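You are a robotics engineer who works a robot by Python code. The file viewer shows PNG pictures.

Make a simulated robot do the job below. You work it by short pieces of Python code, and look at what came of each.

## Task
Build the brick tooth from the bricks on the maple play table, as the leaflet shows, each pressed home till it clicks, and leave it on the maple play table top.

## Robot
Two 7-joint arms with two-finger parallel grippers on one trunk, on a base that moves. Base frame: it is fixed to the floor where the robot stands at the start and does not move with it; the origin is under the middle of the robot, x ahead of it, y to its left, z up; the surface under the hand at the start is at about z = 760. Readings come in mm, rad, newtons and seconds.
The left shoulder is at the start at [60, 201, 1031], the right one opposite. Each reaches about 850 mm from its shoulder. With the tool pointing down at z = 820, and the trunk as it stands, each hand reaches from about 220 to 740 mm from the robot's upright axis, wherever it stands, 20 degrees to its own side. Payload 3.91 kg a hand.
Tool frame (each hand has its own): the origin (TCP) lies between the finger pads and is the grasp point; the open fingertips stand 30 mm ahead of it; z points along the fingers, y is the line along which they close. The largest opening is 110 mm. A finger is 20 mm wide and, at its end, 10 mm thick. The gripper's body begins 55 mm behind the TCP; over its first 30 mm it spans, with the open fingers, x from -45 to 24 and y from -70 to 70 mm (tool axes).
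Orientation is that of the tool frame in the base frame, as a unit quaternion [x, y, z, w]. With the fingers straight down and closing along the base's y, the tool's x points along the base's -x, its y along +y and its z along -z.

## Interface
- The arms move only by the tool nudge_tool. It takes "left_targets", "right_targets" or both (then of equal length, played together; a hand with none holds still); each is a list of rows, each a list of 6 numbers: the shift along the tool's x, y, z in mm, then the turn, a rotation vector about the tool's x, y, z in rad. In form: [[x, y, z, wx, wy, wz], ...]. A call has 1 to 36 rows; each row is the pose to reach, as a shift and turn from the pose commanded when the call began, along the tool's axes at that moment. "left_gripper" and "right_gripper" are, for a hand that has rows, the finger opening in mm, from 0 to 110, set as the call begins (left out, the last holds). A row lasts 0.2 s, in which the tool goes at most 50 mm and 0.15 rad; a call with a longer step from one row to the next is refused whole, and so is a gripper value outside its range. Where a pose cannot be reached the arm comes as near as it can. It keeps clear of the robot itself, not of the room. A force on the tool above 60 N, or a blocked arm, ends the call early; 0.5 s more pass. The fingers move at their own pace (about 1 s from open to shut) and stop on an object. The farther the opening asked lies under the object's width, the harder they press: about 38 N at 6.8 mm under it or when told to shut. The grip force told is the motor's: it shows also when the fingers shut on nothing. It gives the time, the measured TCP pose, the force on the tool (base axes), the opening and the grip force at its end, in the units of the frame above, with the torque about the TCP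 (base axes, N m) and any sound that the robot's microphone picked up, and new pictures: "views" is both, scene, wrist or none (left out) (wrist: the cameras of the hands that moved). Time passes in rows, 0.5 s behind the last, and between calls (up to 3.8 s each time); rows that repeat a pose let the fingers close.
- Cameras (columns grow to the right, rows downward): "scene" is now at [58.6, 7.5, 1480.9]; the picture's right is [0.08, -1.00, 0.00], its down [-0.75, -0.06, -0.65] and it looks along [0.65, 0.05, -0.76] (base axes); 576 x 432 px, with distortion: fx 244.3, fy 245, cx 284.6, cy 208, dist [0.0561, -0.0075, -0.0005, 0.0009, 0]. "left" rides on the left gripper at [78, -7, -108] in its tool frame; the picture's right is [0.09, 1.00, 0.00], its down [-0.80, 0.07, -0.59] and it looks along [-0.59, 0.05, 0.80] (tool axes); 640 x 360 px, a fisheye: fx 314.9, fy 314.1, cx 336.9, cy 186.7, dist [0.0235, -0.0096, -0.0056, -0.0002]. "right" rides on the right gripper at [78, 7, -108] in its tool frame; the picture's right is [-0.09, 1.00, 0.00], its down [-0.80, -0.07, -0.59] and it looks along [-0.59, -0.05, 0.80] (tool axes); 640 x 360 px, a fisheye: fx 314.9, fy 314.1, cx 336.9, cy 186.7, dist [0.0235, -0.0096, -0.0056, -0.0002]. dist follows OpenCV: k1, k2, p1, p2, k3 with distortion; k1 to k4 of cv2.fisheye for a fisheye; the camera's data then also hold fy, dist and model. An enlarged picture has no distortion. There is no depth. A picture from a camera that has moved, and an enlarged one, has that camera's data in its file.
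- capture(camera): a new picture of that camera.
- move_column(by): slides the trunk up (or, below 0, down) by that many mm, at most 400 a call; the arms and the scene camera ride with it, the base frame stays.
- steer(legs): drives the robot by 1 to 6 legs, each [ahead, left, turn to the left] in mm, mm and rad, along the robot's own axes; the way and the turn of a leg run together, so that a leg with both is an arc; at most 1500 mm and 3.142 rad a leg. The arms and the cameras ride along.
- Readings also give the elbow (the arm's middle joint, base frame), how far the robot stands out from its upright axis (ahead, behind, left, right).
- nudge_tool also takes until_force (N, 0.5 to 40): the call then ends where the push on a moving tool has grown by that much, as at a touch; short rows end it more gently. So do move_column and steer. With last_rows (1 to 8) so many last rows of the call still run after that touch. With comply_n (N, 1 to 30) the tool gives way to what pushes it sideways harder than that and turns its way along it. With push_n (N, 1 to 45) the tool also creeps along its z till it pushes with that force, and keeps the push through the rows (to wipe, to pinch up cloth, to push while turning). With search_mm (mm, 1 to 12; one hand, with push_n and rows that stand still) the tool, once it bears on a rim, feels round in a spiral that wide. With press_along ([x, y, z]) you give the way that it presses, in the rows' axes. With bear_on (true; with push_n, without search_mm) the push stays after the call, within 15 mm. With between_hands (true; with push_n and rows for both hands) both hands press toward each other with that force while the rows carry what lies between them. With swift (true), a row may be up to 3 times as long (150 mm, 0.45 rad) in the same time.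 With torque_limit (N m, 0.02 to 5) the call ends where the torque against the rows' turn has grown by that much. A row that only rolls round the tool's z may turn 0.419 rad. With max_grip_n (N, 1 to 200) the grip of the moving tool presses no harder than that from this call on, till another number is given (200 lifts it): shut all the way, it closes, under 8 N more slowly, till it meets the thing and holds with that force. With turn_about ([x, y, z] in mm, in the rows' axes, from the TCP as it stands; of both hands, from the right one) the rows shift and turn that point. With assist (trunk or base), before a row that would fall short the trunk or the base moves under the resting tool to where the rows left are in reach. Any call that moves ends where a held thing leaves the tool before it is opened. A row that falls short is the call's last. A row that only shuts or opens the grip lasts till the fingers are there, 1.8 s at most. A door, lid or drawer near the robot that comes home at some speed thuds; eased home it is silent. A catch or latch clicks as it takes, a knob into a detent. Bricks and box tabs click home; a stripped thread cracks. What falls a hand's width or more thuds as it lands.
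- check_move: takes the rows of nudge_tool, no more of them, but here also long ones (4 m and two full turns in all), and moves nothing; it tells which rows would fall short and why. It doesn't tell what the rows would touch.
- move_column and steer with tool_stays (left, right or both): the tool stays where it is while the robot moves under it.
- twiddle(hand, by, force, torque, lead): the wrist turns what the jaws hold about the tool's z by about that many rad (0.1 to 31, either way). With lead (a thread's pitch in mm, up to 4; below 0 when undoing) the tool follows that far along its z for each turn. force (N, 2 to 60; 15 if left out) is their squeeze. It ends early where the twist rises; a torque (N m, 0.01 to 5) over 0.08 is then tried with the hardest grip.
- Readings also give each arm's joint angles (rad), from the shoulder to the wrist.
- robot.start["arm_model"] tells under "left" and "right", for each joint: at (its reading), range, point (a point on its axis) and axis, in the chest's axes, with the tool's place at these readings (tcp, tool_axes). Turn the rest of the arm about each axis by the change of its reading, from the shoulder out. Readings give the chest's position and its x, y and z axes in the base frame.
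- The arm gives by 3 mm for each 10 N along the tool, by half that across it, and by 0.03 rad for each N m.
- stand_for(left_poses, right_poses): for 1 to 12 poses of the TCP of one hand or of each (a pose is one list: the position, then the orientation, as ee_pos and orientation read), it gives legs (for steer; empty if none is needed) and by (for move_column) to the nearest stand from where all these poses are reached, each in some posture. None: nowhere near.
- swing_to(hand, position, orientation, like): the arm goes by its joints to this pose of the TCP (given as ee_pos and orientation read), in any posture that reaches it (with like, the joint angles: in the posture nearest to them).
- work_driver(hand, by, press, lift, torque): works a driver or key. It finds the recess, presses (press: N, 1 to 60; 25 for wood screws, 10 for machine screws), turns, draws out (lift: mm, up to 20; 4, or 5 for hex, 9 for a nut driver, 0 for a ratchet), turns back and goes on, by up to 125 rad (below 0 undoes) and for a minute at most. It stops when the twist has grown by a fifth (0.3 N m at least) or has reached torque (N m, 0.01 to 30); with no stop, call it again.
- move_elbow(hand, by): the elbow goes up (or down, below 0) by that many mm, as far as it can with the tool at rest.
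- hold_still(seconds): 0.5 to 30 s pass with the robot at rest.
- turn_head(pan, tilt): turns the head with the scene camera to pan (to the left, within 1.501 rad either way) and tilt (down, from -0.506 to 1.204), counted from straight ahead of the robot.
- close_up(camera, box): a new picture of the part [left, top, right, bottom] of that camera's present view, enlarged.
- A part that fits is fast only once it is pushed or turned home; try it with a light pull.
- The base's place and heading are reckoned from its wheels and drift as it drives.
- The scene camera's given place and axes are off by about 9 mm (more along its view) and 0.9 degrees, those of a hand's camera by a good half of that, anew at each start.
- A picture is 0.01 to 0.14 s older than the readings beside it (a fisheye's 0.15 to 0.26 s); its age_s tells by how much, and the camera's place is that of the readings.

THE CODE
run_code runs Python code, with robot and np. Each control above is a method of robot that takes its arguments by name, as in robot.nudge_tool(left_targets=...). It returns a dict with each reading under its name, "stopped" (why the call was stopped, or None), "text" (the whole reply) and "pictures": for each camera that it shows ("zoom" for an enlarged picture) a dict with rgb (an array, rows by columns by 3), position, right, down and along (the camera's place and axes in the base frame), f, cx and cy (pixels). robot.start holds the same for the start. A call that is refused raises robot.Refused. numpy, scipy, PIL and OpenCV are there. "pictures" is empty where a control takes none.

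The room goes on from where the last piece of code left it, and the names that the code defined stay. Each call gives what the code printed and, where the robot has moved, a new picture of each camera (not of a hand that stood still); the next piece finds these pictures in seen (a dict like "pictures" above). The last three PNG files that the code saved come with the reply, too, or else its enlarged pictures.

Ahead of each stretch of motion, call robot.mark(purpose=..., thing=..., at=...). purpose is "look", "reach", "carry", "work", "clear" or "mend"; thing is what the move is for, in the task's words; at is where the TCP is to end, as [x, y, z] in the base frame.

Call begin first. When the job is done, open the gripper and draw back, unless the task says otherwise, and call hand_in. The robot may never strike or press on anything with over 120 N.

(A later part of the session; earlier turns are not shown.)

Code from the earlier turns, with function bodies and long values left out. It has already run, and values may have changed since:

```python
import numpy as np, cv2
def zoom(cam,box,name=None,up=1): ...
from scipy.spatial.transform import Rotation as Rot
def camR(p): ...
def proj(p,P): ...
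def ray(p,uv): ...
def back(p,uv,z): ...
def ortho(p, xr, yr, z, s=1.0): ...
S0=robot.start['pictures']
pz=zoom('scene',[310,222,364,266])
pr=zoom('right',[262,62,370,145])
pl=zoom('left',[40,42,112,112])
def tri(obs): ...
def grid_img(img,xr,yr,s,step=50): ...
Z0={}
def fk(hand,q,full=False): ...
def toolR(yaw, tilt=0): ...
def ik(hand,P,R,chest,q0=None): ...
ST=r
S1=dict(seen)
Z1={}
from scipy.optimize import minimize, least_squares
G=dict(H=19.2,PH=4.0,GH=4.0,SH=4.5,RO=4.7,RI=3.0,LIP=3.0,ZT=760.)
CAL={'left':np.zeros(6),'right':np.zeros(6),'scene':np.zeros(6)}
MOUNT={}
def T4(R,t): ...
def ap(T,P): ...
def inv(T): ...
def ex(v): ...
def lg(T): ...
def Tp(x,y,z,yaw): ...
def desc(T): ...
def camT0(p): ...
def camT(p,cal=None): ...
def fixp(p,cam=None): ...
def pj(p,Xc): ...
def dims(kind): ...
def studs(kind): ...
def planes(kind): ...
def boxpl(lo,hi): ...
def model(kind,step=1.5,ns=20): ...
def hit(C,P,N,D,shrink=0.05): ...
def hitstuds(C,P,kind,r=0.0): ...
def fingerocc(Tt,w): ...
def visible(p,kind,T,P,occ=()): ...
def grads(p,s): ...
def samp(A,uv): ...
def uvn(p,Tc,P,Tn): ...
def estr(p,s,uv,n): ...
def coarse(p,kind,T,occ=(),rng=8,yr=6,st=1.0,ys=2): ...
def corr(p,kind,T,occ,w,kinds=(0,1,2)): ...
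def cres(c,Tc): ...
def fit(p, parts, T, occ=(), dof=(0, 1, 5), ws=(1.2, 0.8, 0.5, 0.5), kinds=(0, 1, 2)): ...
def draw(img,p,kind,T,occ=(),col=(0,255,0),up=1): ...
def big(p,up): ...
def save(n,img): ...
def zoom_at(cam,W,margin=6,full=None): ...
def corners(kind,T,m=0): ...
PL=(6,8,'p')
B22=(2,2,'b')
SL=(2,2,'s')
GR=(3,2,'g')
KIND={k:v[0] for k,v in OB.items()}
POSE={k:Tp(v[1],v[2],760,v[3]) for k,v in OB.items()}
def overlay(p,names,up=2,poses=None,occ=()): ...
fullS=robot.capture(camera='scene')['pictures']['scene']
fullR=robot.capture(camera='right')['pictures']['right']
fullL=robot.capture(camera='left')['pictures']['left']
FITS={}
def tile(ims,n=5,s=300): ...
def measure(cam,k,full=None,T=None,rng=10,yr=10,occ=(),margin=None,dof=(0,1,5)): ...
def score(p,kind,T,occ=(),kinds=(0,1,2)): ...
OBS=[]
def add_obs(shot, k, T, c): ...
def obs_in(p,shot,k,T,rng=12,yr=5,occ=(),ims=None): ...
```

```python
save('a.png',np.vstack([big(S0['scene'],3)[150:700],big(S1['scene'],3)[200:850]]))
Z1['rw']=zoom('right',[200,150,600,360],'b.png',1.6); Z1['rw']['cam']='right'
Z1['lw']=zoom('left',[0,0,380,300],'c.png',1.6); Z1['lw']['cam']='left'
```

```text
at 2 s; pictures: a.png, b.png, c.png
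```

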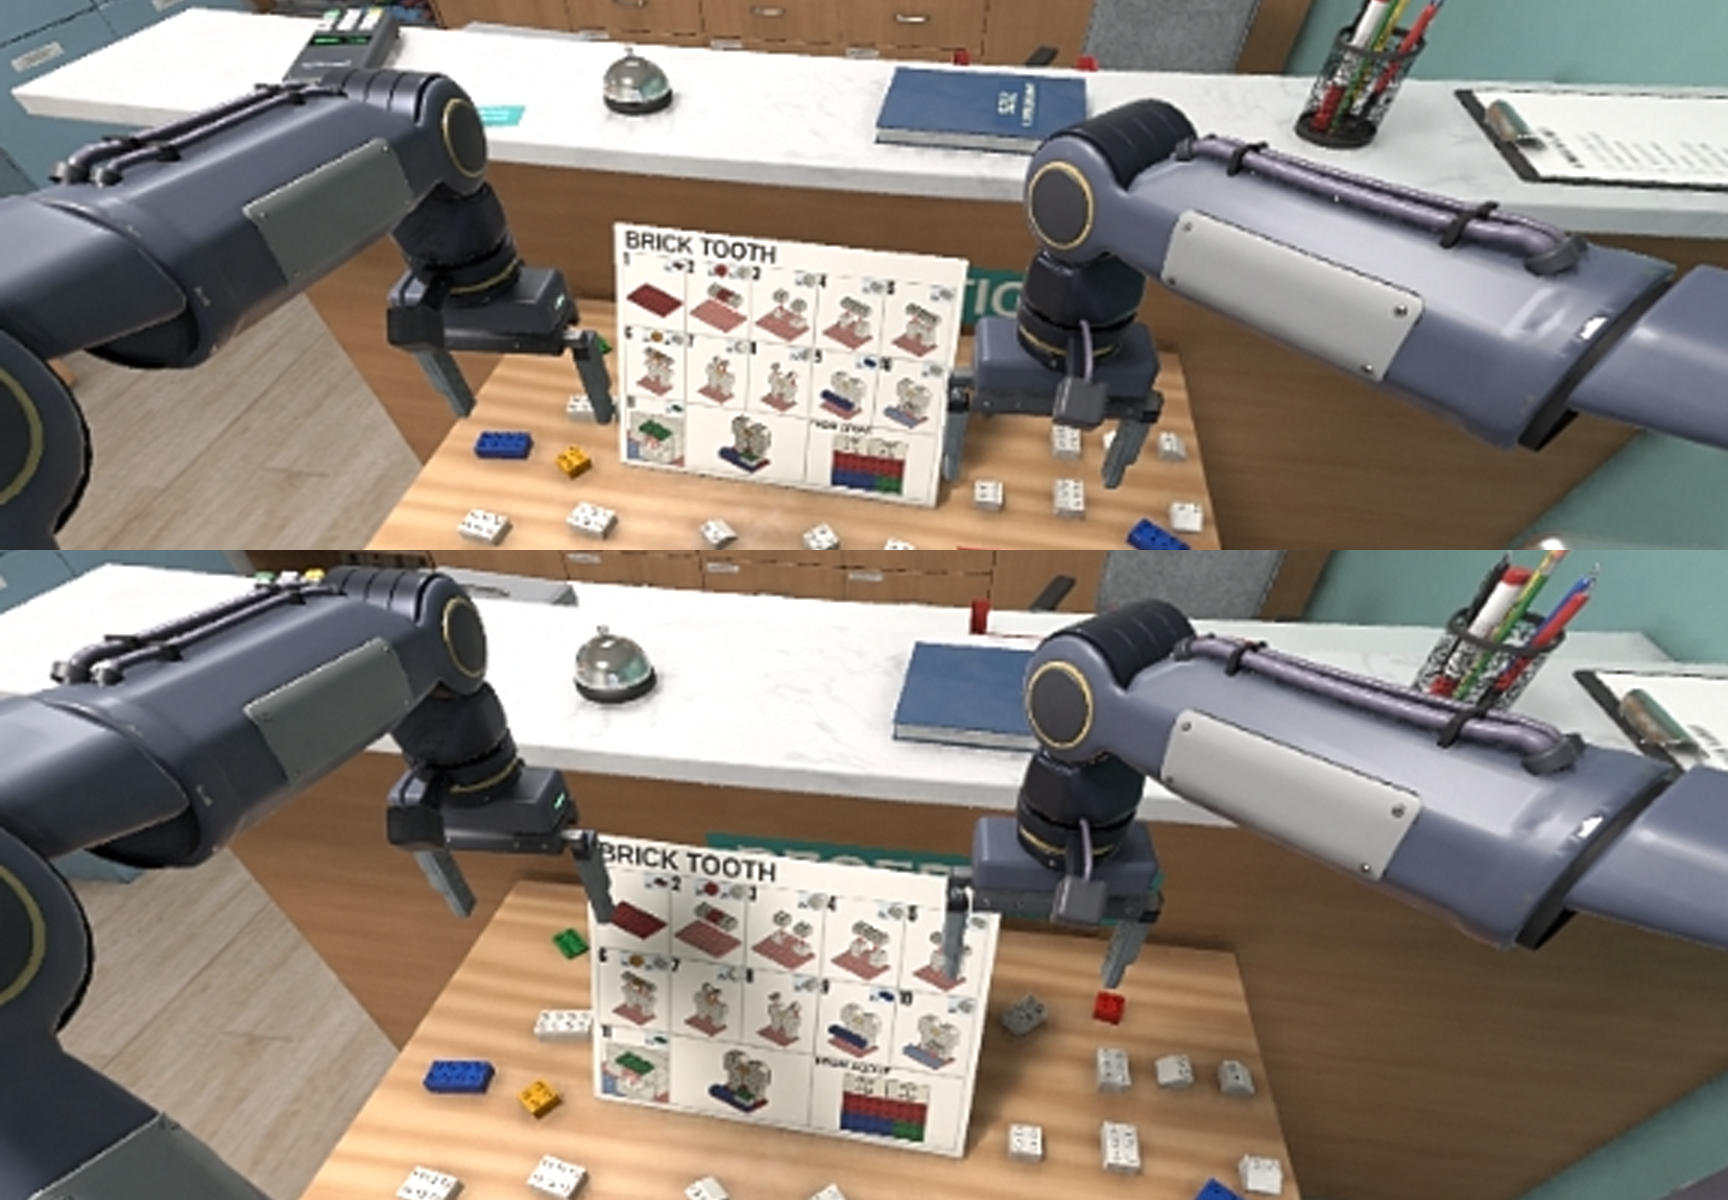

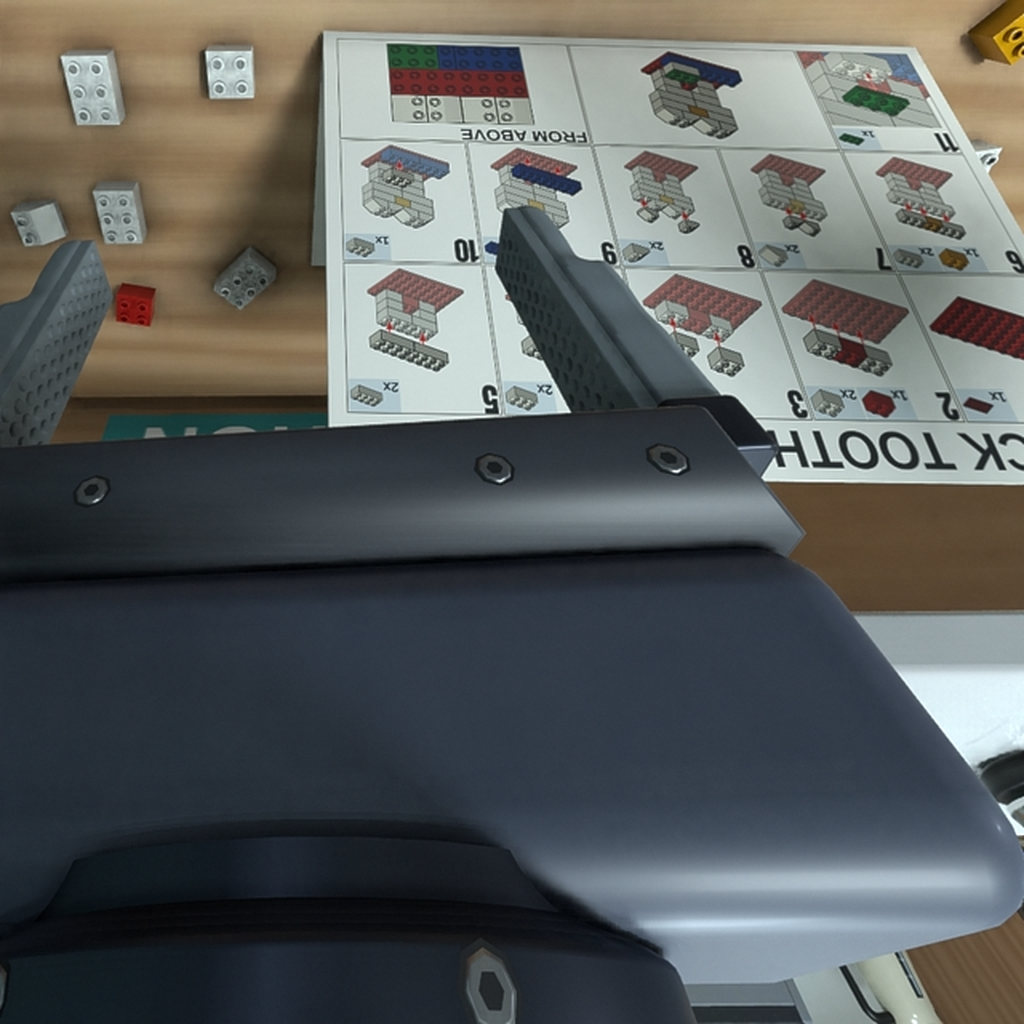

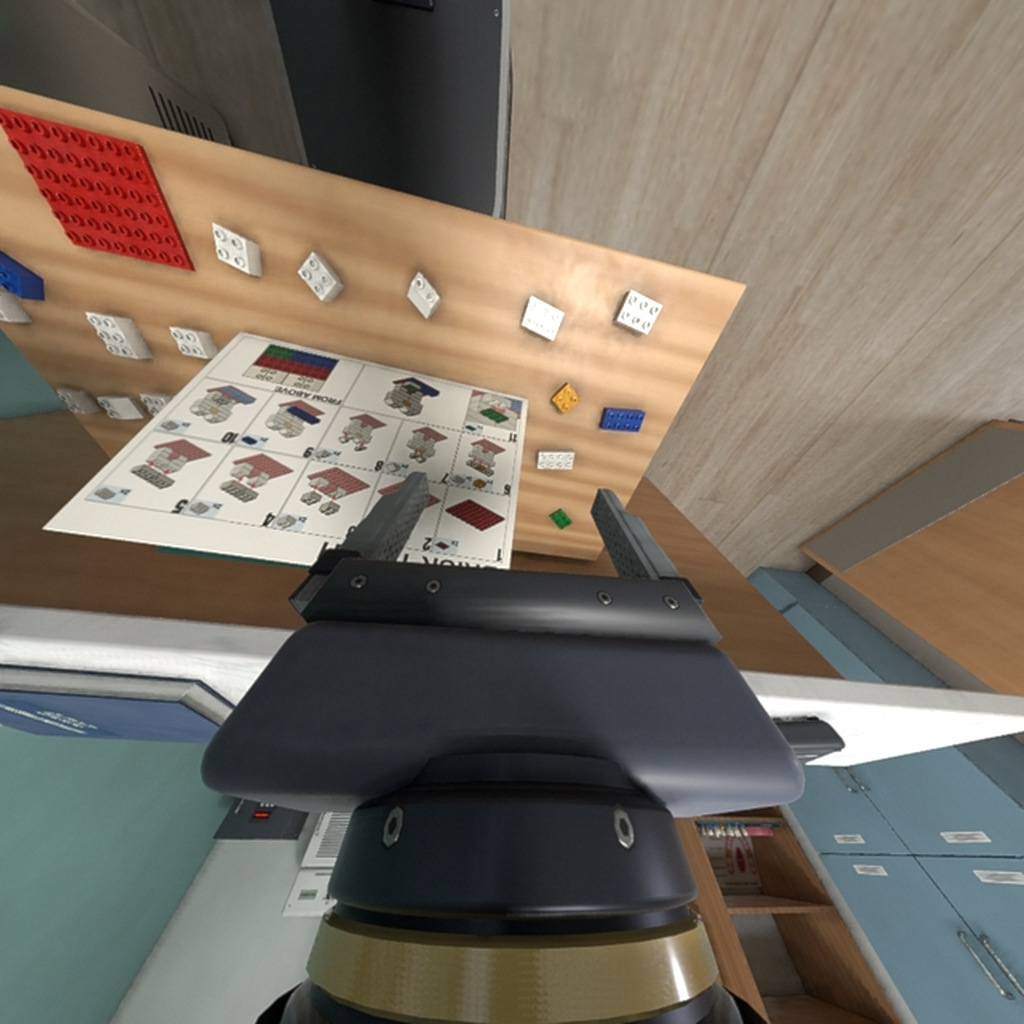

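```python
# scene calibration from bricks (hand-camera poses as reference)
ref={'plate':Tp(524,-147.5,758,-4.7),'w22b':Tp(655.6,-127.1,758,-4.5),'w23b':Tp(757,-235,758,-4.5),'red':Tp(850,-246.4,758,-16.8),'bla':Tp(593.7,-324.7,758,48.6),
     'org':Tp(682.4,421,758,50.4),'blb':Tp(706.5,522.5,758,91.1),'w24a':Tp(786,424.5,758,94.5),'grn':Tp(931,467,758,43.3),'w22d':Tp(573,78,758,37.3)}
CAL['scene']=np.zeros(6); Cn=camT0(fullS)
pix={'plate':(353,308),'w22b':(342,262),'w23b':(370.5,238),'red':(370,217.5),'bla':(411,286.5),'org':(179.5,247.5),'blb':(152,240.5),'grn':(190,197),'w22d':(276,284)}
def f(v):
    CAL['scene']=v; q=fixp(fullS,'scene')
    return np.r_[np.concatenate([proj(q,ap(ref[k],[0,0,dims(KIND[k])[2]+1]))-pix[k] for k in pix]),v[:3]/9*0.7,v[3:]/0.015*0.7]
s=least_squares(f,np.zeros(6),x_scale=[1,1,1,.002,.002,.002]); CAL['scene']=s.x; print(s.x,s.fun)
for k,T in ref.items(): POSE[k]=T
ims=[];cs=[]
for k in ['plate','w22b','w23b','red','bla','org','blb','w24a','grn','w22d']:
    T,c,im=measure('scene',k,fullS,rng=7,yr=2.5); cs.append((k,c)); ims.append(im)
def f2(v): return np.r_[np.concatenate([cres(c,inv(camT(c['p'],v))@ref[k])/np.sqrt(len(c['P'])) for k,c in cs]),v[:3]/9,v[3:]/0.015]
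s=least_squares(f2,CAL['scene'],x_scale=[1,1,1,.002,.002,.002]); CAL['scene']=s.x; print(s.x)
for k in ['plate','w22a','w22c','w22d','sld','w23c','w23d','slb']:
    T=POSE[k].copy(); T[2,3]=758
    if k=='slb': T=Tp(758,-304,758,90)
    T,c,im=measure('scene',k,fullS,T=T,rng=8,yr=5); POSE[k]=T; print(k,desc(T),c['rms']); ims.append(im)
save('a.png',tile(ims,5,300))
s0=fixp(S0['scene'],'scene'); s1=fixp(fullS,'scene')
U0=lambda x,y:((x+.5)/3-.5,(y+150+.5)/3-.5); U1=lambda x,y:((x+.5)/3-.5,(y-550+200+.5)/3-.5)
print('book',tri([(s0,U0(876,141)),(s1,U1(894,739))]))
print('bell',tri([(s0,U0(629,47)),(s1,U1(603,627))]))
zc=tri([(s0,U0(876,141)),(s1,U1(894,739))])[0][2]
print('counter edge',back(s1,[U1(540,738),U1(800,760),U1(1000,780),U1(1190,800)],zc),back(s0,[U0(520,139),U0(1000,174),U0(1600,212)],zc))
print('leaf TL',tri([(s0,U0(615,224)),(Z1['lw'],(510/1.6,575/1.6))]))
print('leaf TR',tri([(s0,U0(967,260)),(Z1['lw'],(43/1.6,528/1.6))]))
print('leaf bottom',back(Z1['rw'],np.array([(323,31),(918,47),(311,264)])/1.6,757),back(Z1['lw'],np.array([(242,332),(530,398)])/1.6,760))
print('table',back(s1,[U1(516,882),U1(1236,952),(451,351),(99,296)],758))
```

```text
[  9.99  -5.9  -14.49   0.     0.     0.02] [-0.3  -0.82 -0.02  1.1   0.4   0.52 -0.18  0.23  0.46 -0.43 -0.78  0.1   0.04 -0.19 -0.02 -0.37  0.55 -0.15  0.78 -0.46 -1.13  0.23  0.19  0.93]
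[ 13.06  -6.02 -13.81   0.01   0.     0.02]
plate [ 524.99 -146.43  758.     -4.85    0.      0.  ] 0.15677167758911054
w22a [ 518.15 -335.83  758.     -4.78    0.      0.  ] 0.18274742552686687
w22c [555.37 -14.15 758.   -19.59   0.     0.  ] 0.13105067259108139
w22d [571.5   78.29 758.    37.89   0.     0.  ] 0.12775459330529765
sld [577.93 205.94 758.   -43.69   0.     0.  ] 0.1504591082322132
w23c [587.   365.76 758.    74.01   0.     0.  ] 0.15986212430876648
w23d [569.39 493.54 758.    76.82   0.     0.  ] 0.1813633635175826
slb [ 759.86 -305.29  758.     89.85    0.      0.  ] 0.18830755558156778
book (array([ 906.94,   30.99, 1101.57]), [np.float64(0.9278005238639129), np.float64(0.9278005238639139)])
bell (array([ 977.07,  320.74, 1169.95]), [np.float64(0.7567991204511184), np.float64(0.756799120451299)])
counter edge [[ 889.94  378.52 1101.57]
 [ 866.71  119.91 1101.57]
 [ 841.99  -66.8  1101.57]
 [ 816.77 -228.46 1101.57]] [[ 890.09  442.48 1101.57]
 [ 834.58 -107.4  1101.57]
 [ 758.61 -654.67 1101.57]]
leaf TL (array([ 828.47,  340.43, 1023.49]), [np.float64(11.424945458834621), np.float64(11.424945458834612)])
leaf TR (array([ 786.98,  -78.32, 1024.24]), [np.float64(2.2650775929826787), np.float64(2.2650775929824554)])
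leaf bottom [[636.79 -59.54 757.  ]
 [684.66 364.87 757.  ]
 [827.23 -81.52 757.  ]] [[639.48 -55.46 760.  ]
 [688.9  365.44 760.  ]]
table [[1054.28  591.58  758.  ]
 [ 965.41 -431.74  758.  ]
 [ 436.29 -383.11  758.  ]
 [ 519.53  609.15  758.  ]]
at 2 s; pictures: a.png
```

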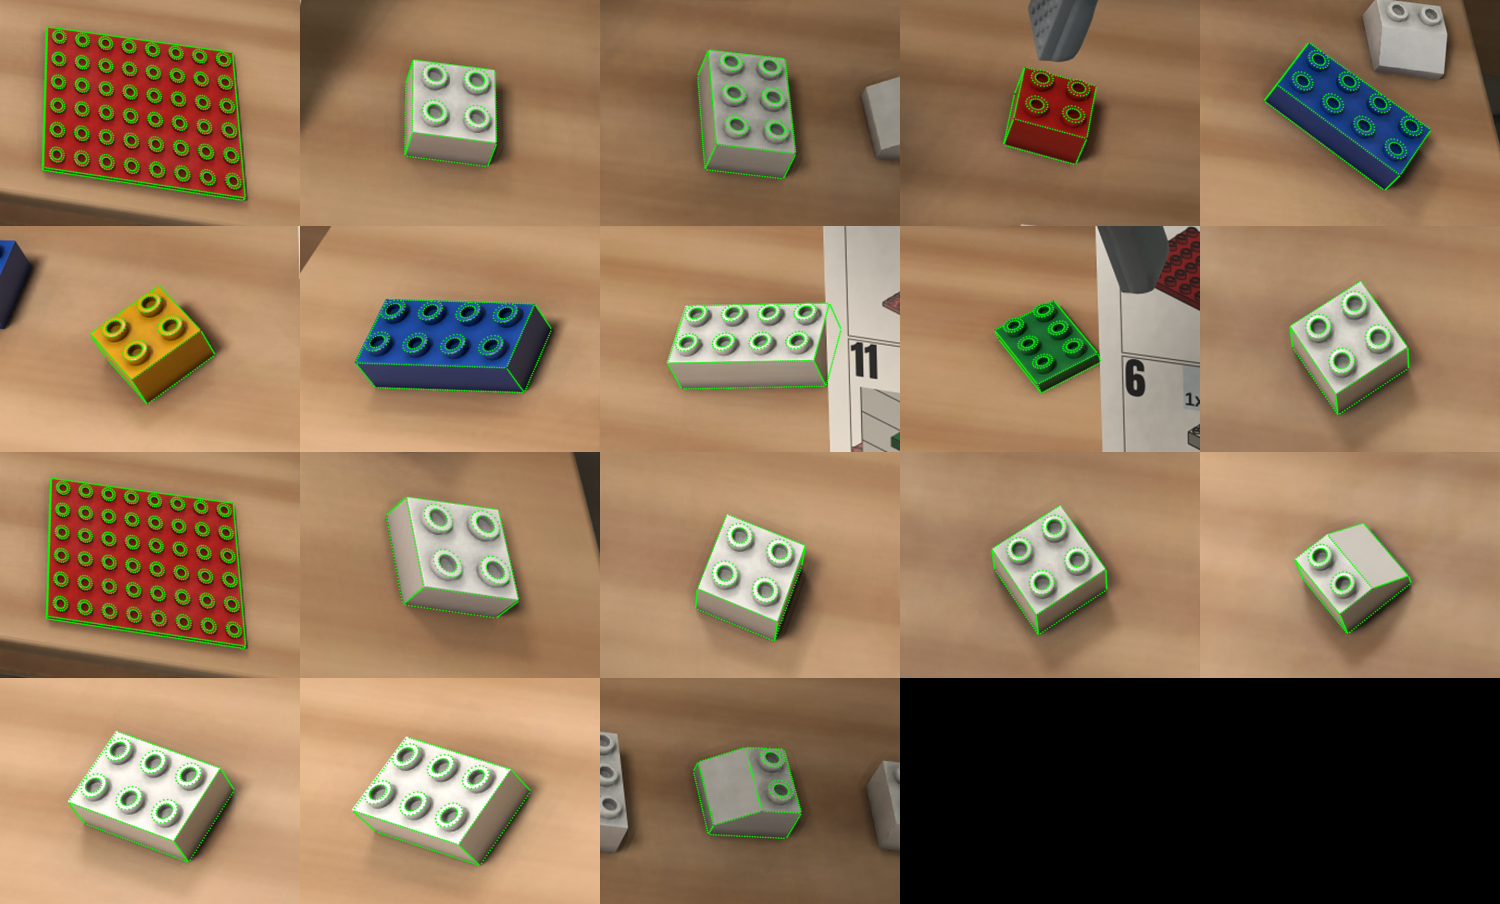

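```python
def edge_rays(p,uvs,zs):
    for z in zs: print('   z',z,back(p,uvs,z)[:,:2].round(0).tolist())
print('top edge');zs=(1080,1100,1120)
print('s1');edge_rays(s1,[U1(540,738),U1(800,760),U1(1000,780),U1(1190,800)],zs)
print('s0');edge_rays(s0,[U0(520,139),U0(1000,174),U0(1600,212)],zs)
print('rw');edge_rays(Z1['rw'],np.array([(900,664),(1020,664)])/1.6,zs)
print('lw');edge_rays(Z1['lw'],np.array([(0,632),(270,656),(765,698)])/1.6,zs)
print('lower edge');zs=(1040,1060,1080)
print('s1');edge_rays(s1,[U1(540,764),U1(800,788),U1(1000,809),U1(1190,827)],zs)
print('s0');edge_rays(s0,[U0(520,164),U0(1000,200),U0(1600,236)],zs)
print('rw');edge_rays(Z1['rw'],np.array([(865,611),(1020,613)])/1.6,zs)
print('lw');edge_rays(Z1['lw'],np.array([(0,604),(300,628),(745,672)])/1.6,zs)
Z1['s2']=zoom('scene',[215,90,350,185],'a.png',2)
```

```text
top edge
s1
   z 1080 [[925.0, 398.0], [900.0, 125.0], [874.0, -72.0], [847.0, -242.0]]
   z 1100 [[892.0, 380.0], [869.0, 120.0], [844.0, -67.0], [819.0, -229.0]]
   z 1120 [[860.0, 362.0], [838.0, 115.0], [815.0, -63.0], [791.0, -217.0]]
s0
   z 1080 [[936.0, 467.0], [877.0, -113.0], [797.0, -690.0]]
   z 1100 [[893.0, 444.0], [838.0, -108.0], [761.0, -657.0]]
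   z 1120 [[851.0, 421.0], [798.0, -103.0], [726.0, -624.0]]
rw
   z 1080 [[877.0, 188.0], [882.0, 245.0]]
   z 1100 [[823.0, 144.0], [828.0, 192.0]]
   z 1120 [[770.0, 101.0], [774.0, 139.0]]
lw
   z 1080 [[858.0, -100.0], [886.0, 112.0], [957.0, 688.0]]
   z 1100 [[812.0, -19.0], [835.0, 153.0], [892.0, 620.0]]
   z 1120 [[765.0, 61.0], [783.0, 193.0], [827.0, 553.0]]
lower edge
s1
   z 1040 [[938.0, 417.0], [910.0, 129.0], [883.0, -78.0], [860.0, -258.0]]
   z 1060 [[908.0, 400.0], [882.0, 125.0], [856.0, -73.0], [834.0, -246.0]]
   z 1080 [[878.0, 382.0], [853.0, 120.0], [828.0, -69.0], [807.0, -233.0]]
s0
   z 1040 [[953.0, 489.0], [894.0, -120.0], [821.0, -731.0]]
   z 1060 [[914.0, 467.0], [857.0, -115.0], [787.0, -699.0]]
   z 1080 [[874.0, 445.0], [820.0, -110.0], [754.0, -667.0]]
rw
   z 1040 [[910.0, 219.0], [921.0, 308.0]]
   z 1060 [[866.0, 182.0], [875.0, 260.0]]
   z 1080 [[822.0, 146.0], [830.0, 212.0]]
lw
   z 1040 [[887.0, -192.0], [910.0, 104.0], [983.0, 712.0]]
   z 1060 [[849.0, -121.0], [869.0, 134.0], [932.0, 660.0]]
   z 1080 [[811.0, -50.0], [828.0, 165.0], [882.0, 607.0]]
at 2 s; pictures: a.png
```

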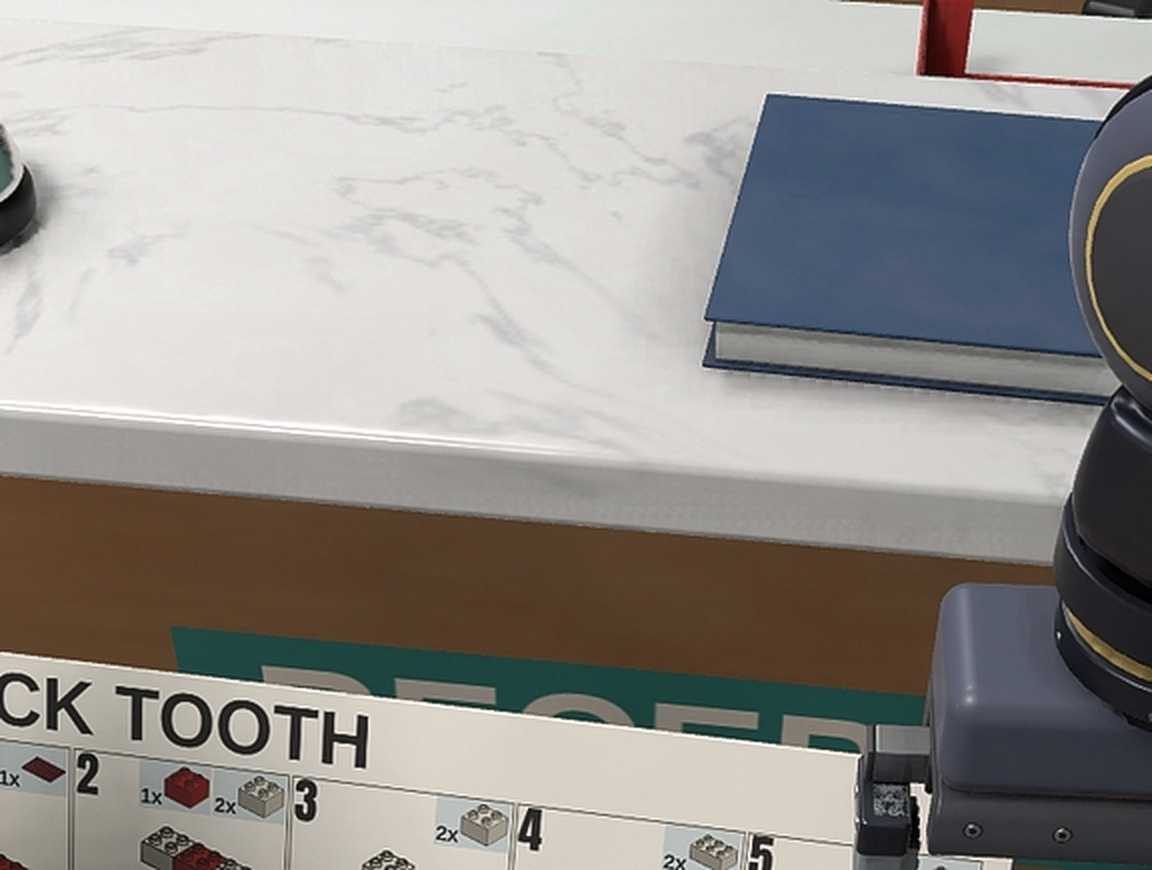

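```python
def quatT(r,h): return T4(Rot.from_quat(r[h+'_orientation']).as_matrix(),r[h+'_ee_pos'])
for h,fu in (('right',fullR),('left',fullL)):
    Ms=[inv(quatT(robot.start,h))@camT0(S0[h]), inv(quatT(ST,h))@camT0(fu)]
    for M in Ms: print(h,M[:3,3],Rot.from_matrix(M[:3,:3]).as_euler('ZYZ',degrees=True),Rot.from_matrix(M[:3,:3]).as_euler('ZXZ',degrees=True))
    MOUNT[h]=Ms[0]@ex(lg(inv(Ms[0])@Ms[1])/2)
FZ={}
FZ['r1']=zoom('right',[170,130,260,220]);FZ['r2']=zoom('right',[425,115,515,205]);FZ['l1']=zoom('left',[165,125,255,215]);FZ['l2']=zoom('left',[420,140,510,230])
ims=[]
for k,p in FZ.items():
    h={'r':'right','l':'left'}[k[0]]; p['cam']=h; im=p['rgb'].copy()
    P=np.array([(x,y,z) for x in(-10,10) for y in(-55,55,-65,65) for z in(30,0)],float)
    for u in pj(p,ap(inv(MOUNT[h]),P)): cv2.circle(im,(int(u[0]),int(u[1])),3,(255,0,0),-1)
    ims.append(im)
save('a.png',tile(ims,2,640))
```

```text
right [  78.      7.96 -107.14] [-174.82   36.34  -90.15] [-84.82  36.34 179.85]
right [  77.3     7.62 -108.88] [-174.87   36.36  -90.13] [-84.87  36.36 179.87]
left [  77.37   -6.15 -110.05] [174.87  36.36 -90.03] [-95.13  36.36 179.97]
left [  76.92   -5.   -107.95] [174.91  36.36 -90.  ] [ -95.09   36.36 -180.  ]
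at 2 s; pictures: a.png
```

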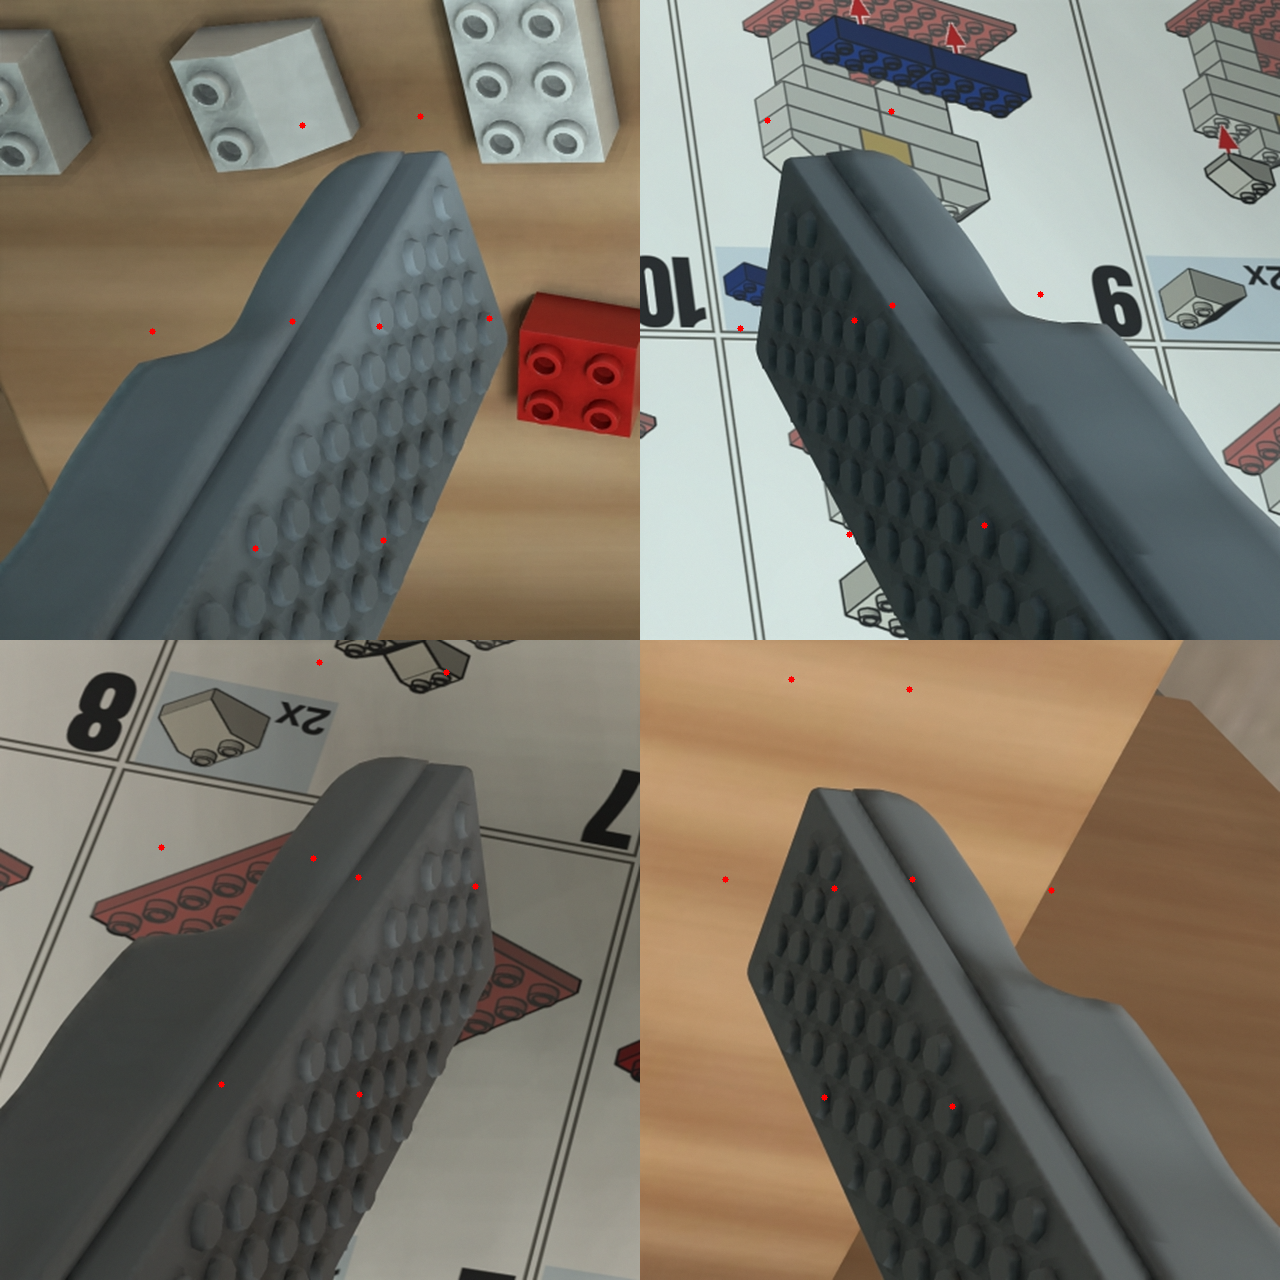

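```python
MOUNT['right']=T4(Rot.from_euler('ZYZ',[-174.87,36.36,-90.05],degrees=True).as_matrix(),[78,7,-108])
MOUNT['left']=T4(Rot.from_euler('ZYZ',[174.87,36.36,-89.97],degrees=True).as_matrix(),[78,-7,-108])
TIPS={'right':[(FZ['r1'],(447,151),(10,-55,30)),(FZ['r1'],(508,346),(-10,-55,30)),(FZ['r2'],(144,156),(10,55,30)),(FZ['r2'],(116,353),(-10,55,30))],
      'left':[(FZ['l1'],(473,126),(10,-55,30)),(FZ['l1'],(495,332),(-10,-55,30)),(FZ['l2'],(173,147),(10,55,30)),(FZ['l2'],(107,332),(-10,55,30))]}
def tipres(h,v): return np.concatenate([(pj(p,ap(inv(MOUNT[h]@ex(v)),P))-uv)/12. for p,uv,P in TIPS[h]])
for h in TIPS:
    s=least_squares(lambda v:np.r_[tipres(h,v)/0.3,v[:3]/4,v[3:]/0.006],np.zeros(6),x_scale=[1,1,1,.002,.002,.002]); print(h,s.x[:3],np.degrees(s.x[3:]),tipres(h,s.x),(MOUNT[h]@ex(s.x))[:3,3])
def bundle(verbose=True,shots_sigma=(0.5,0.001)):
    names=sorted({o['k'] for o in OBS}); shots=sorted({o['shot'] for o in OBS}); n=len(names)
    base={k:BP.get(k,POSE.get(k)) for k in names}
    def unpack(x):
        cal={'right':x[0:6],'left':x[6:12]}; zt=x[12]; st=Tp(x[13],x[14],0,x[15]); o=16
        P={}
        for i,k in enumerate(names):
            d=desc0(base[k]); P[k]=Tp(d[0]+x[o+3*i],d[1]+x[o+3*i+1],zt,d[3]+x[o+3*i+2])
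        o+=3*n; S={s:x[o+6*i:o+6*i+6] for i,s in enumerate(shots)}
        return cal,zt,st,P,S
    def f(x):
        cal,zt,st,P,S=unpack(x); R=[]
        for o in OBS:
            C=o['C0']@ex(S[o['shot']])@ex(cal[o['cam']])
            if o['shot'] in('right0','left0'): C=st@C
            d=lg(inv(o['Tc'])@inv(C)@P[o['k']]); R.append(o['L']@(d-o['d']))
        for h in cal: R+=[tipres(h,cal[h])/0.4,cal[h][:3]/4,cal[h][3:]/0.007]
        R.append(x[13:16]/[3,3,0.2])
        for s in shots: R+=[S[s][:3]/shots_sigma[0],S[s][3:]/shots_sigma[1]]
        return np.concatenate(R)
    x0=np.zeros(16+3*n+6*len(shots)); x0[12]=758; x0[:6]=CAL['right']; x0[6:12]=CAL['left']
    xs=np.r_[[1,1,1,.002,.002,.002]*2,1,1,1,.1,[1,1,1]*n,[1,1,1,.002,.002,.002]*len(shots)]
    s=least_squares(f,x0,x_scale=xs,loss='soft_l1',f_scale=2.0,max_nfev=25)
    cal,zt,st,P,S=unpack(s.x)
    if verbose:
        sd=np.sqrt(np.diag(np.linalg.inv(s.jac.T@s.jac)))
        for i,h in enumerate(cal): print(h,cal[h][:3],np.degrees(cal[h][3:]),'sd',sd[6*i:6*i+3],np.degrees(sd[6*i+3:6*i+6]))
        print('zt',round(zt,2),sd[12].round(2),'stand',s.x[13:16],'cost',s.cost/len(OBS))
        for k in shots[-8:]: print('  ',k,S[k][:3],np.degrees(S[k][3:]))
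    return cal,zt,P
BP={}
def desc0(T): return np.r_[T[:3,3],Rot.from_matrix(T[:3,:3]).as_euler('ZYX',degrees=True)]
cal,zt,P=bundle()
for k in P: print(k,desc(P[k])[:4])
```

```text
right [-1.02 -2.32 -0.73] [-0.01  0.04  0.  ] [-0.2  -0.15  0.29  0.13 -0.01 -0.28 -0.07  0.33] [  80.39    6.18 -107.21]
left [-0.7  -6.36 -0.28] [ 0.1   0.07 -0.5 ] [-0.14  0.04  0.2   0.13  0.11 -0.42 -0.18  0.23] [  83.2    -8.16 -104.45]
right [-1.58 -2.42 -1.  ] [-0.07  0.21  0.11] sd [0.36 0.35 0.52] [0.09 0.1  0.1 ]
left [-1.48 -4.55  0.11] [ 0.77  0.32 -0.4 ] sd [0.41 0.44 0.51] [0.13 0.12 0.1 ]
zt 754.9 0.6 stand [ 0.11 -1.38  0.15] cost 1.7241971422051177
   left0 [-0.06 -0.29  0.36] [0.03 0.02 0.01]
   left1 [ 0.    0.14 -0.19] [-0.02 -0.02 -0.01]
   right0 [ 0.02 -0.01  0.04] [ 0.01  0.01 -0.01]
   right1 [ 0.04  0.14 -0.2 ] [-0.02 -0.01  0.02]
bla [ 592.11 -325.39  754.9    48.52]
blb [696.06 520.87 754.9   91.57]
grn [918.5  466.45 754.9   43.88]
org [672.78 419.21 754.9   50.76]
plate [ 522.74 -146.75  754.9    -4.55]
red [ 849.98 -246.96  754.9   -16.94]
sla [ 635.53 -367.1   754.9   175.74]
slc [ 755.38 -376.4   754.9   -94.41]
sld [572.91 205.64 754.9  -43.34]
w22a [ 517.06 -337.32  754.9    -4.24]
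w22b [ 654.34 -127.05  754.9    -4.42]
w22c [552.14 -14.05 754.9  -19.41]
w22d [567.64  78.37 754.9   38.15]
w23a [ 656.42 -227.8   754.9    -4.48]
w23b [ 756.39 -235.61  754.9    -4.44]
w23e [ 830.52 -141.51  754.9   -49.34]
w24a [775.82 423.36 754.9   95.04]
at 2 s; pictures: none, as the robot has not moved
```

```python
CAL.update(cal); G['ZT']=zt
for k in P: POSE[k]=P[k]; BP[k]=P[k]
for k in ('w23c','w23d','slb'): POSE[k][2,3]=zt
for k in ('w23c','w23d'): POSE[k][0,3]-=7
POSE['slb'][0,3]-=2
src2=r'''
R0=np.diag([-1.,1,-1])
def PT(v):
    v=list(v)+[0]*(6-len(v))
    return T4(Rot.from_euler('z',v[3],degrees=True).as_matrix()@R0@Rot.from_euler('YX',[v[4],v[5]],degrees=True).as_matrix(),v[:3])
def TP(T,near=0):
    # yaw from the closing axis, then tilt about it, then roll
    e=Rot.from_matrix(T[:3,:3]@R0).as_euler('ZYX',degrees=True)
    yaw=(e[0]-near+180)%360-180+near
    return np.r_[T[:3,3],yaw,e[1],-e[2]]
CMD={};YAW={'left':0,'right':0}
def toolT(p): return camT0(p)@inv(MOUNT[p['cam']])
def meas(h):
    f=robot.capture(camera=h)['pictures'][h]; f['cam']=h; return toolT(f),f
def dense(wps,blend):
    W=[np.array(list(w)+[0]*(6-len(w)),float) for w in wps]; out=[W[0]]
    bl=[blend]*len(W) if np.isscalar(blend) else [0]+list(blend)+[0]
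    for i in range(1,len(W)-1):
        a,b,c=W[i-1],W[i],W[i+1]; la=max(np.linalg.norm((b-a)[:3]),1e-6); lc=max(np.linalg.norm((c-b)[:3]),1e-6)
        fa=min(bl[i]/la,0.5 if i>1 else 0.8); fc=min(bl[i]/lc,0.5 if i<len(W)-2 else 0.8)
        p0=b+(a-b)*fa; p2=b+(c-b)*fc
        out+=list(np.linspace(out[-1],p0,30)[1:])
        for t in np.linspace(0,1,30)[1:]: out.append((1-t)**2*p0+2*t*(1-t)*b+t*t*p2)
    out+=list(np.linspace(out[-1],W[-1],30)[1:]); return np.array(out)
def timed(D,v=44,w=7.6,n=None):
    dp=np.linalg.norm(np.diff(D[:,:3],axis=0),axis=1)/v; dr=np.linalg.norm(np.diff(D[:,3:],axis=0),axis=1)/w
    s=np.r_[0,np.cumsum(np.maximum(dp,dr)+1e-9)]; S=s[-1]
    m=max(int(np.ceil(S+2.4)),3) if n is None else n
    k=np.arange(m)+0.5; vel=np.minimum(1,np.minimum(k/1.8,(m-k)/2.8))
    while n is None and S/vel.sum()>1.0:
        m+=1; k=np.arange(m)+0.5; vel=np.minimum(1,np.minimum(k/1.8,(m-k)/2.8))
    ss=np.cumsum(vel)/vel.sum()*S
    return np.array([np.interp(ss,s,D[:,j]) for j in range(6)]).T
def rows_for(h,wps,blend=50,v=44,n=None,T0=None):
    T0=CMD[h] if T0 is None else T0
    pts=timed(dense([TP(T0,YAW[h])]+list(wps),blend),v=v,n=n); Ti=inv(T0)
    return [lg(Ti@PT(p)).tolist() for p in pts],pts
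def brief(r,hs):
    for h in hs:
        print(h,'pos',r[h+'_ee_pos'],'F',r[h+'_force'],'M',r[h+'_wrist_torque'],'w',r[h+'_gripper_width'],'gf',r[h+'_gripper_force'],'elbow',r[h+'_elbow'],'q',r[h+'_joint angles'])
    known=('time_s','left_','right_','trunk','robot x','stands','chest','head')
    print('t',r['time_s'],'stopped',r['stopped'],[l for l in r['text'].split('\n') if not l.startswith(known)])
def go(paths,grip={},blend=50,v=44,check=True,**kw):
    global LAST
    R={h:rows_for(h,w,blend,v) for h,w in paths.items()}; n=max(len(x[0]) for x in R.values())
    args={}
    for h in R:
        rows=R[h][0]; args[h+'_targets']=rows+[rows[-1]]*(n-len(rows))
    assert n<=36,n
    if check:
        c=robot.check_move(**args)
        if check=='only': print(n,c['text']); return
        if not reach_ok(c): print('CHECK',c['text']); raise RuntimeError('not reachable')
    for h,g in grip.items(): args[h+'_gripper']=g
    r=robot.nudge_tool(**args,**kw); LAST=r; brief(r,R)
    for h in R:
        Tm,_=meas(h); YAW[h]=R[h][1][-1][3]
        Tg=PT(R[h][1][-1]); e=lg(inv(Tg)@Tm); print('  miss',(Tm[:3,3]-Tg[:3,3]).round(2),np.degrees(e[3:]).round(2))
        CMD[h]=Tg if r['stopped'] is None and np.linalg.norm(e[:3])<3 else Tm
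    return r
def grasp_pose(k,yaw_near,tilt=0,h=6.5,du=0,axis='w'):
    d=desc0(POSE[k]); per=90 if KIND[k]==B22 else 180; y0=d[3]+(0 if axis=='w' else 90)
    yaw=(y0-yaw_near+per/2)%per-per/2+yaw_near
    R=PT([0,0,0,yaw,tilt])[:3,:3]; cam=Rot.from_euler('z',yaw,degrees=True).apply([-1,0,0])
    tip=np.r_[d[:2],G['ZT']+h+10*abs(np.sin(np.radians(tilt)))]+cam*du
    return np.r_[tip-30*R[:,2],yaw,tilt,0]
def up(p,dz=0,back=0):
    p=np.array(p,float); p[:3]-=back*PT(p)[:3,2]; p[2]+=dz; return p
'''
open('mot.py','w').write(src2); exec(src2)
for v in ([1,2,3,80,20,3],[0,0,0,-100,-30,-2]): print(TP(PT(v),v[3]))
for h in('left','right'): CMD[h]=meas(h)[0]; print(TP(CMD[h]))
g=grasp_pose('w22a',85); print(g)
rows,pts=rows_for('right',[up(g,120),up(g,45)],blend=80); print(pts)
c=robot.check_move(right_targets=rows); print(c)
```

```text
[ 1.  2.  3. 80. 20.  3.]
[   0.    0.    0. -100.  -30.   -2.]
[ 688.49  335.15 1078.25   -0.02    0.11    0.02]
[ 636.21  -79.89 1091.59    0.06    0.     -0.07]
[ 517.06 -337.32  791.4    85.76    0.      0.  ]
[[ 633.37  -86.02 1087.3     2.1     0.     -0.07]
 [ 624.86 -104.4  1074.43    8.22    0.     -0.06]
 [ 614.65 -126.46 1058.99   15.56    0.     -0.06]
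 [ 604.44 -148.53 1043.55   22.91    0.     -0.05]
 [ 594.23 -170.59 1028.11   30.25    0.     -0.04]
 [ 584.02 -192.65 1012.67   37.6     0.     -0.04]
 [ 573.81 -214.71  997.23   44.94    0.     -0.03]
 [ 563.6  -236.77  981.79   52.28    0.     -0.03]
 [ 553.39 -258.83  966.35   59.63    0.     -0.02]
 [ 543.18 -280.89  950.8    66.97    0.     -0.02]
 [ 532.97 -302.95  931.66   74.32    0.     -0.01]
 [ 522.88 -324.74  902.25   81.57    0.     -0.  ]
 [ 517.54 -336.27  866.72   85.41    0.     -0.  ]
 [ 517.06 -337.32  844.     85.76    0.      0.  ]
 [ 517.06 -337.32  836.4    85.76    0.      0.  ]]
{'stopped': None, 'text': 'every row is in reach', 'every row is in reach': '', 'pictures': {}}
at 2 s; pictures: scene
```

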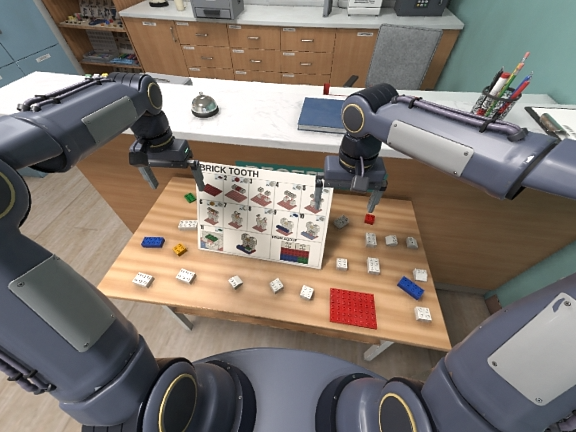

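```python
def reach_ok(c): return c['text'].startswith('every row is in reach')
robot.mark(purpose='reach',thing='white 2x2 brick',at=g[:3].round(1).tolist())
r=go({'right':[up(g,120),up(g,45)]},{'right':52},blend=80)
SN=[1]
def look(h,names,held=None,rng=4,yr=2.5,record=True,w=None,show=True):
    SN[0]+=1; shot=f'{h}{SN[0]}'; Tt,full=meas(h); w=LAST[h+'_gripper_width'] if w is None else w
    occ=fingerocc(Tt,w); ims=[]; out={}
    for k in names:
        o=occ+[(POSE[j],planes(KIND[j]),KIND[j]) for j in KIND if j!=k and j!=held and np.linalg.norm(POSE[j][:3,3]-POSE[k][:3,3])<150]
        T,c,im=measure(h,k,full,rng=rng,yr=yr,occ=o); T4_,c4=fit(c['p'],KIND[k],T,o,dof=(0,1,2,5),ws=(0.8,0.5,0.4))
        ok=len(c4['P'])>0.8*c4['N'] and c4['rms']<0.2 and c4['N']>80
        print(shot,k,desc(T)[:4],desc(T4_)[:4],'was',desc(POSE[k])[:4],round(c4['rms'],2),len(c4['P']),c4['N'],ok)
        if ok and record: add_obs(shot,k,T4_,c4)
        out[k]=T; ims.append(draw(big(c['p'],1),c['p'],KIND[k],T4_,o))
    if show: save('a.png',tile(ims,min(len(ims),3),520))
    return out
o=look('right',['w22a','plate','bla','w23a','w22b'])
```

```text
right pos [514.0, -336.9, 837.4] F [0.0, -0.1, 0.1] M [0.0, -0.01, -0.02] w 52.1 gf 0.1 elbow [338.3, -362.1, 1299.2] q [0.846, 0.347, 0.356, 2.185, -0.81, 0.606, -1.339]
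t 5.9 stopped None ["right joints allow a turn about the tool's z of: [6.109, -1.92]"]
  miss [-1.69  0.84  0.89] [-0.27  0.13  0.18]
numpy/_core/fromnumeric.py:3860: RuntimeWarning: Mean of empty slice.
  return _methods._mean(a, axis=axis, dtype=dtype,
numpy/_core/_methods.py:144: RuntimeWarning: invalid value encountered in scalar divide
  ret = ret.dtype.type(ret / rcount)
right2 w22a [ 513.07 -337.03  754.9    -4.24] [ 513.07 -337.03  754.9    -4.24] was [ 517.06 -337.32  754.9    -4.24] nan 0 258 False
Traceback (most recent call last):
  File "code25", line 18, in <module>
    o=look('right',['w22a','plate','bla','w23a','w22b'])
  File "code25", line 11, in look
    T,c,im=measure(h,k,full,rng=rng,yr=yr,occ=o); T4_,c4=fit(c['p'],KIND[k],T,o,dof=(0,1,2,5),ws=(0.8,0.5,0.4))
           ~~~~~~~^^^^^^^^^^^^^^^^^^^^^^^^^^^^^^
  File "code15", line 27, in measure
    if rng>0: T=coarse(p,KIND[k],T,occ,rng,yr,1.0,2.5)
                ~~~~~~^^^^^^^^^^^^^^^^^^^^^^^^^^^^^^^^
cv2.error: OpenCV(4.12.0) /io/opencv/modules/imgproc/src/imgwarp.cpp:1703: error: (-215:Assertion failed) !_map1.empty() in function 'remap'
at 6 s; pictures: scene, right, 083_zoom.png, 084_zoom.png
```

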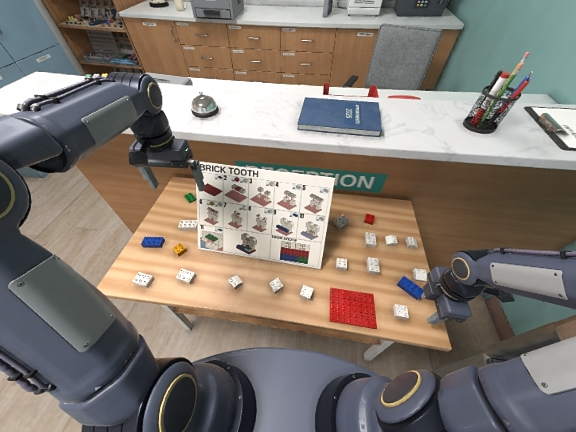

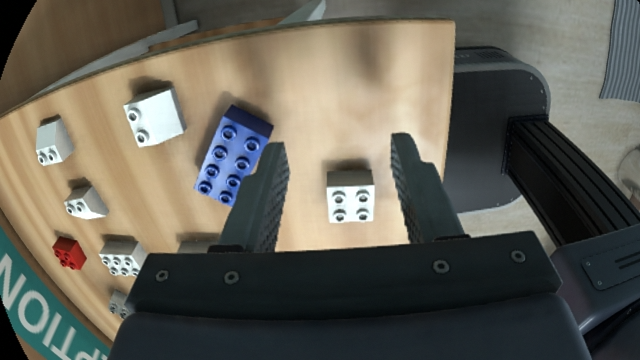

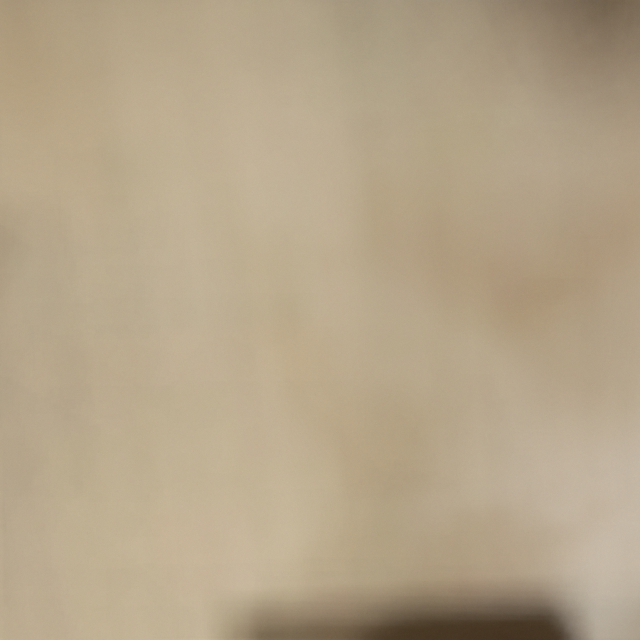

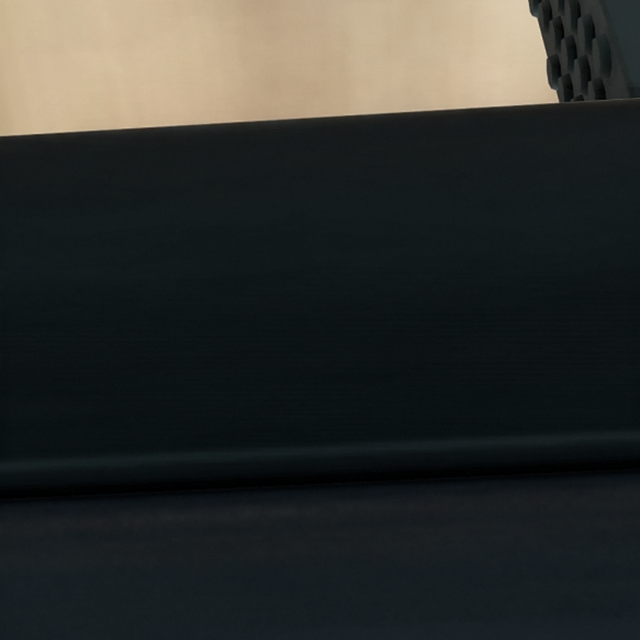

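```python
Tt,full=meas('right'); W=back(fixp(full),[[350,203]],778)[0]; print(W)
POSE['w22a']=Tp(W[0],W[1],G['ZT'],-4.3)
o=look('right',['w22a','bla','sla','slb','slc','red'],rng=5,yr=5,record=False)
fullS=robot.capture(camera='scene')['pictures']['scene']
d=np.abs(fullS['rgb'].astype(int)-S1['scene']['rgb']).max(2)
save('b.png',np.vstack([big(fullS,3)[500:1100,250:1450],big({'rgb':np.dstack([np.clip(d*3,0,255).astype(np.uint8)]*3)},3)[500:1100,250:1450]]))
```

```text
[ 516.31 -280.03  778.  ]
right3 w22a [ 516.07 -275.15  754.9    -6.82] [ 515.88 -277.33  757.52   -6.7 ] was [ 516.31 -280.03  754.9    -4.3 ] 0.11 249 249 True
right3 bla [ 591.61 -322.06  754.9    48.53] [ 590.48 -323.18  757.37   48.41] was [ 592.11 -325.39  754.9    48.52] 0.15 293 293 True
right3 sla [ 635.92 -364.51  754.9   175.44] [ 634.18 -365.11  757.11  175.43] was [ 635.53 -367.1   754.9   175.74] 0.08 183 188 True
right3 slb [ 762.22 -302.54  754.9    90.09] [ 760.26 -303.34  756.17   90.14] was [ 757.86 -305.29  754.9    89.85] 0.11 193 196 True
right3 slc [ 757.93 -374.16  754.9   -94.81] [ 755.6  -374.58  756.48  -94.54] was [ 755.38 -376.4   754.9   -94.41] 0.1 187 188 True
right3 red [ 854.16 -242.78  754.9   -17.  ] [ 852.77 -243.48  755.57  -17.02] was [ 849.98 -246.96  754.9   -16.94] 0.14 246 247 True
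at 6 s; pictures: a.png, b.png
```

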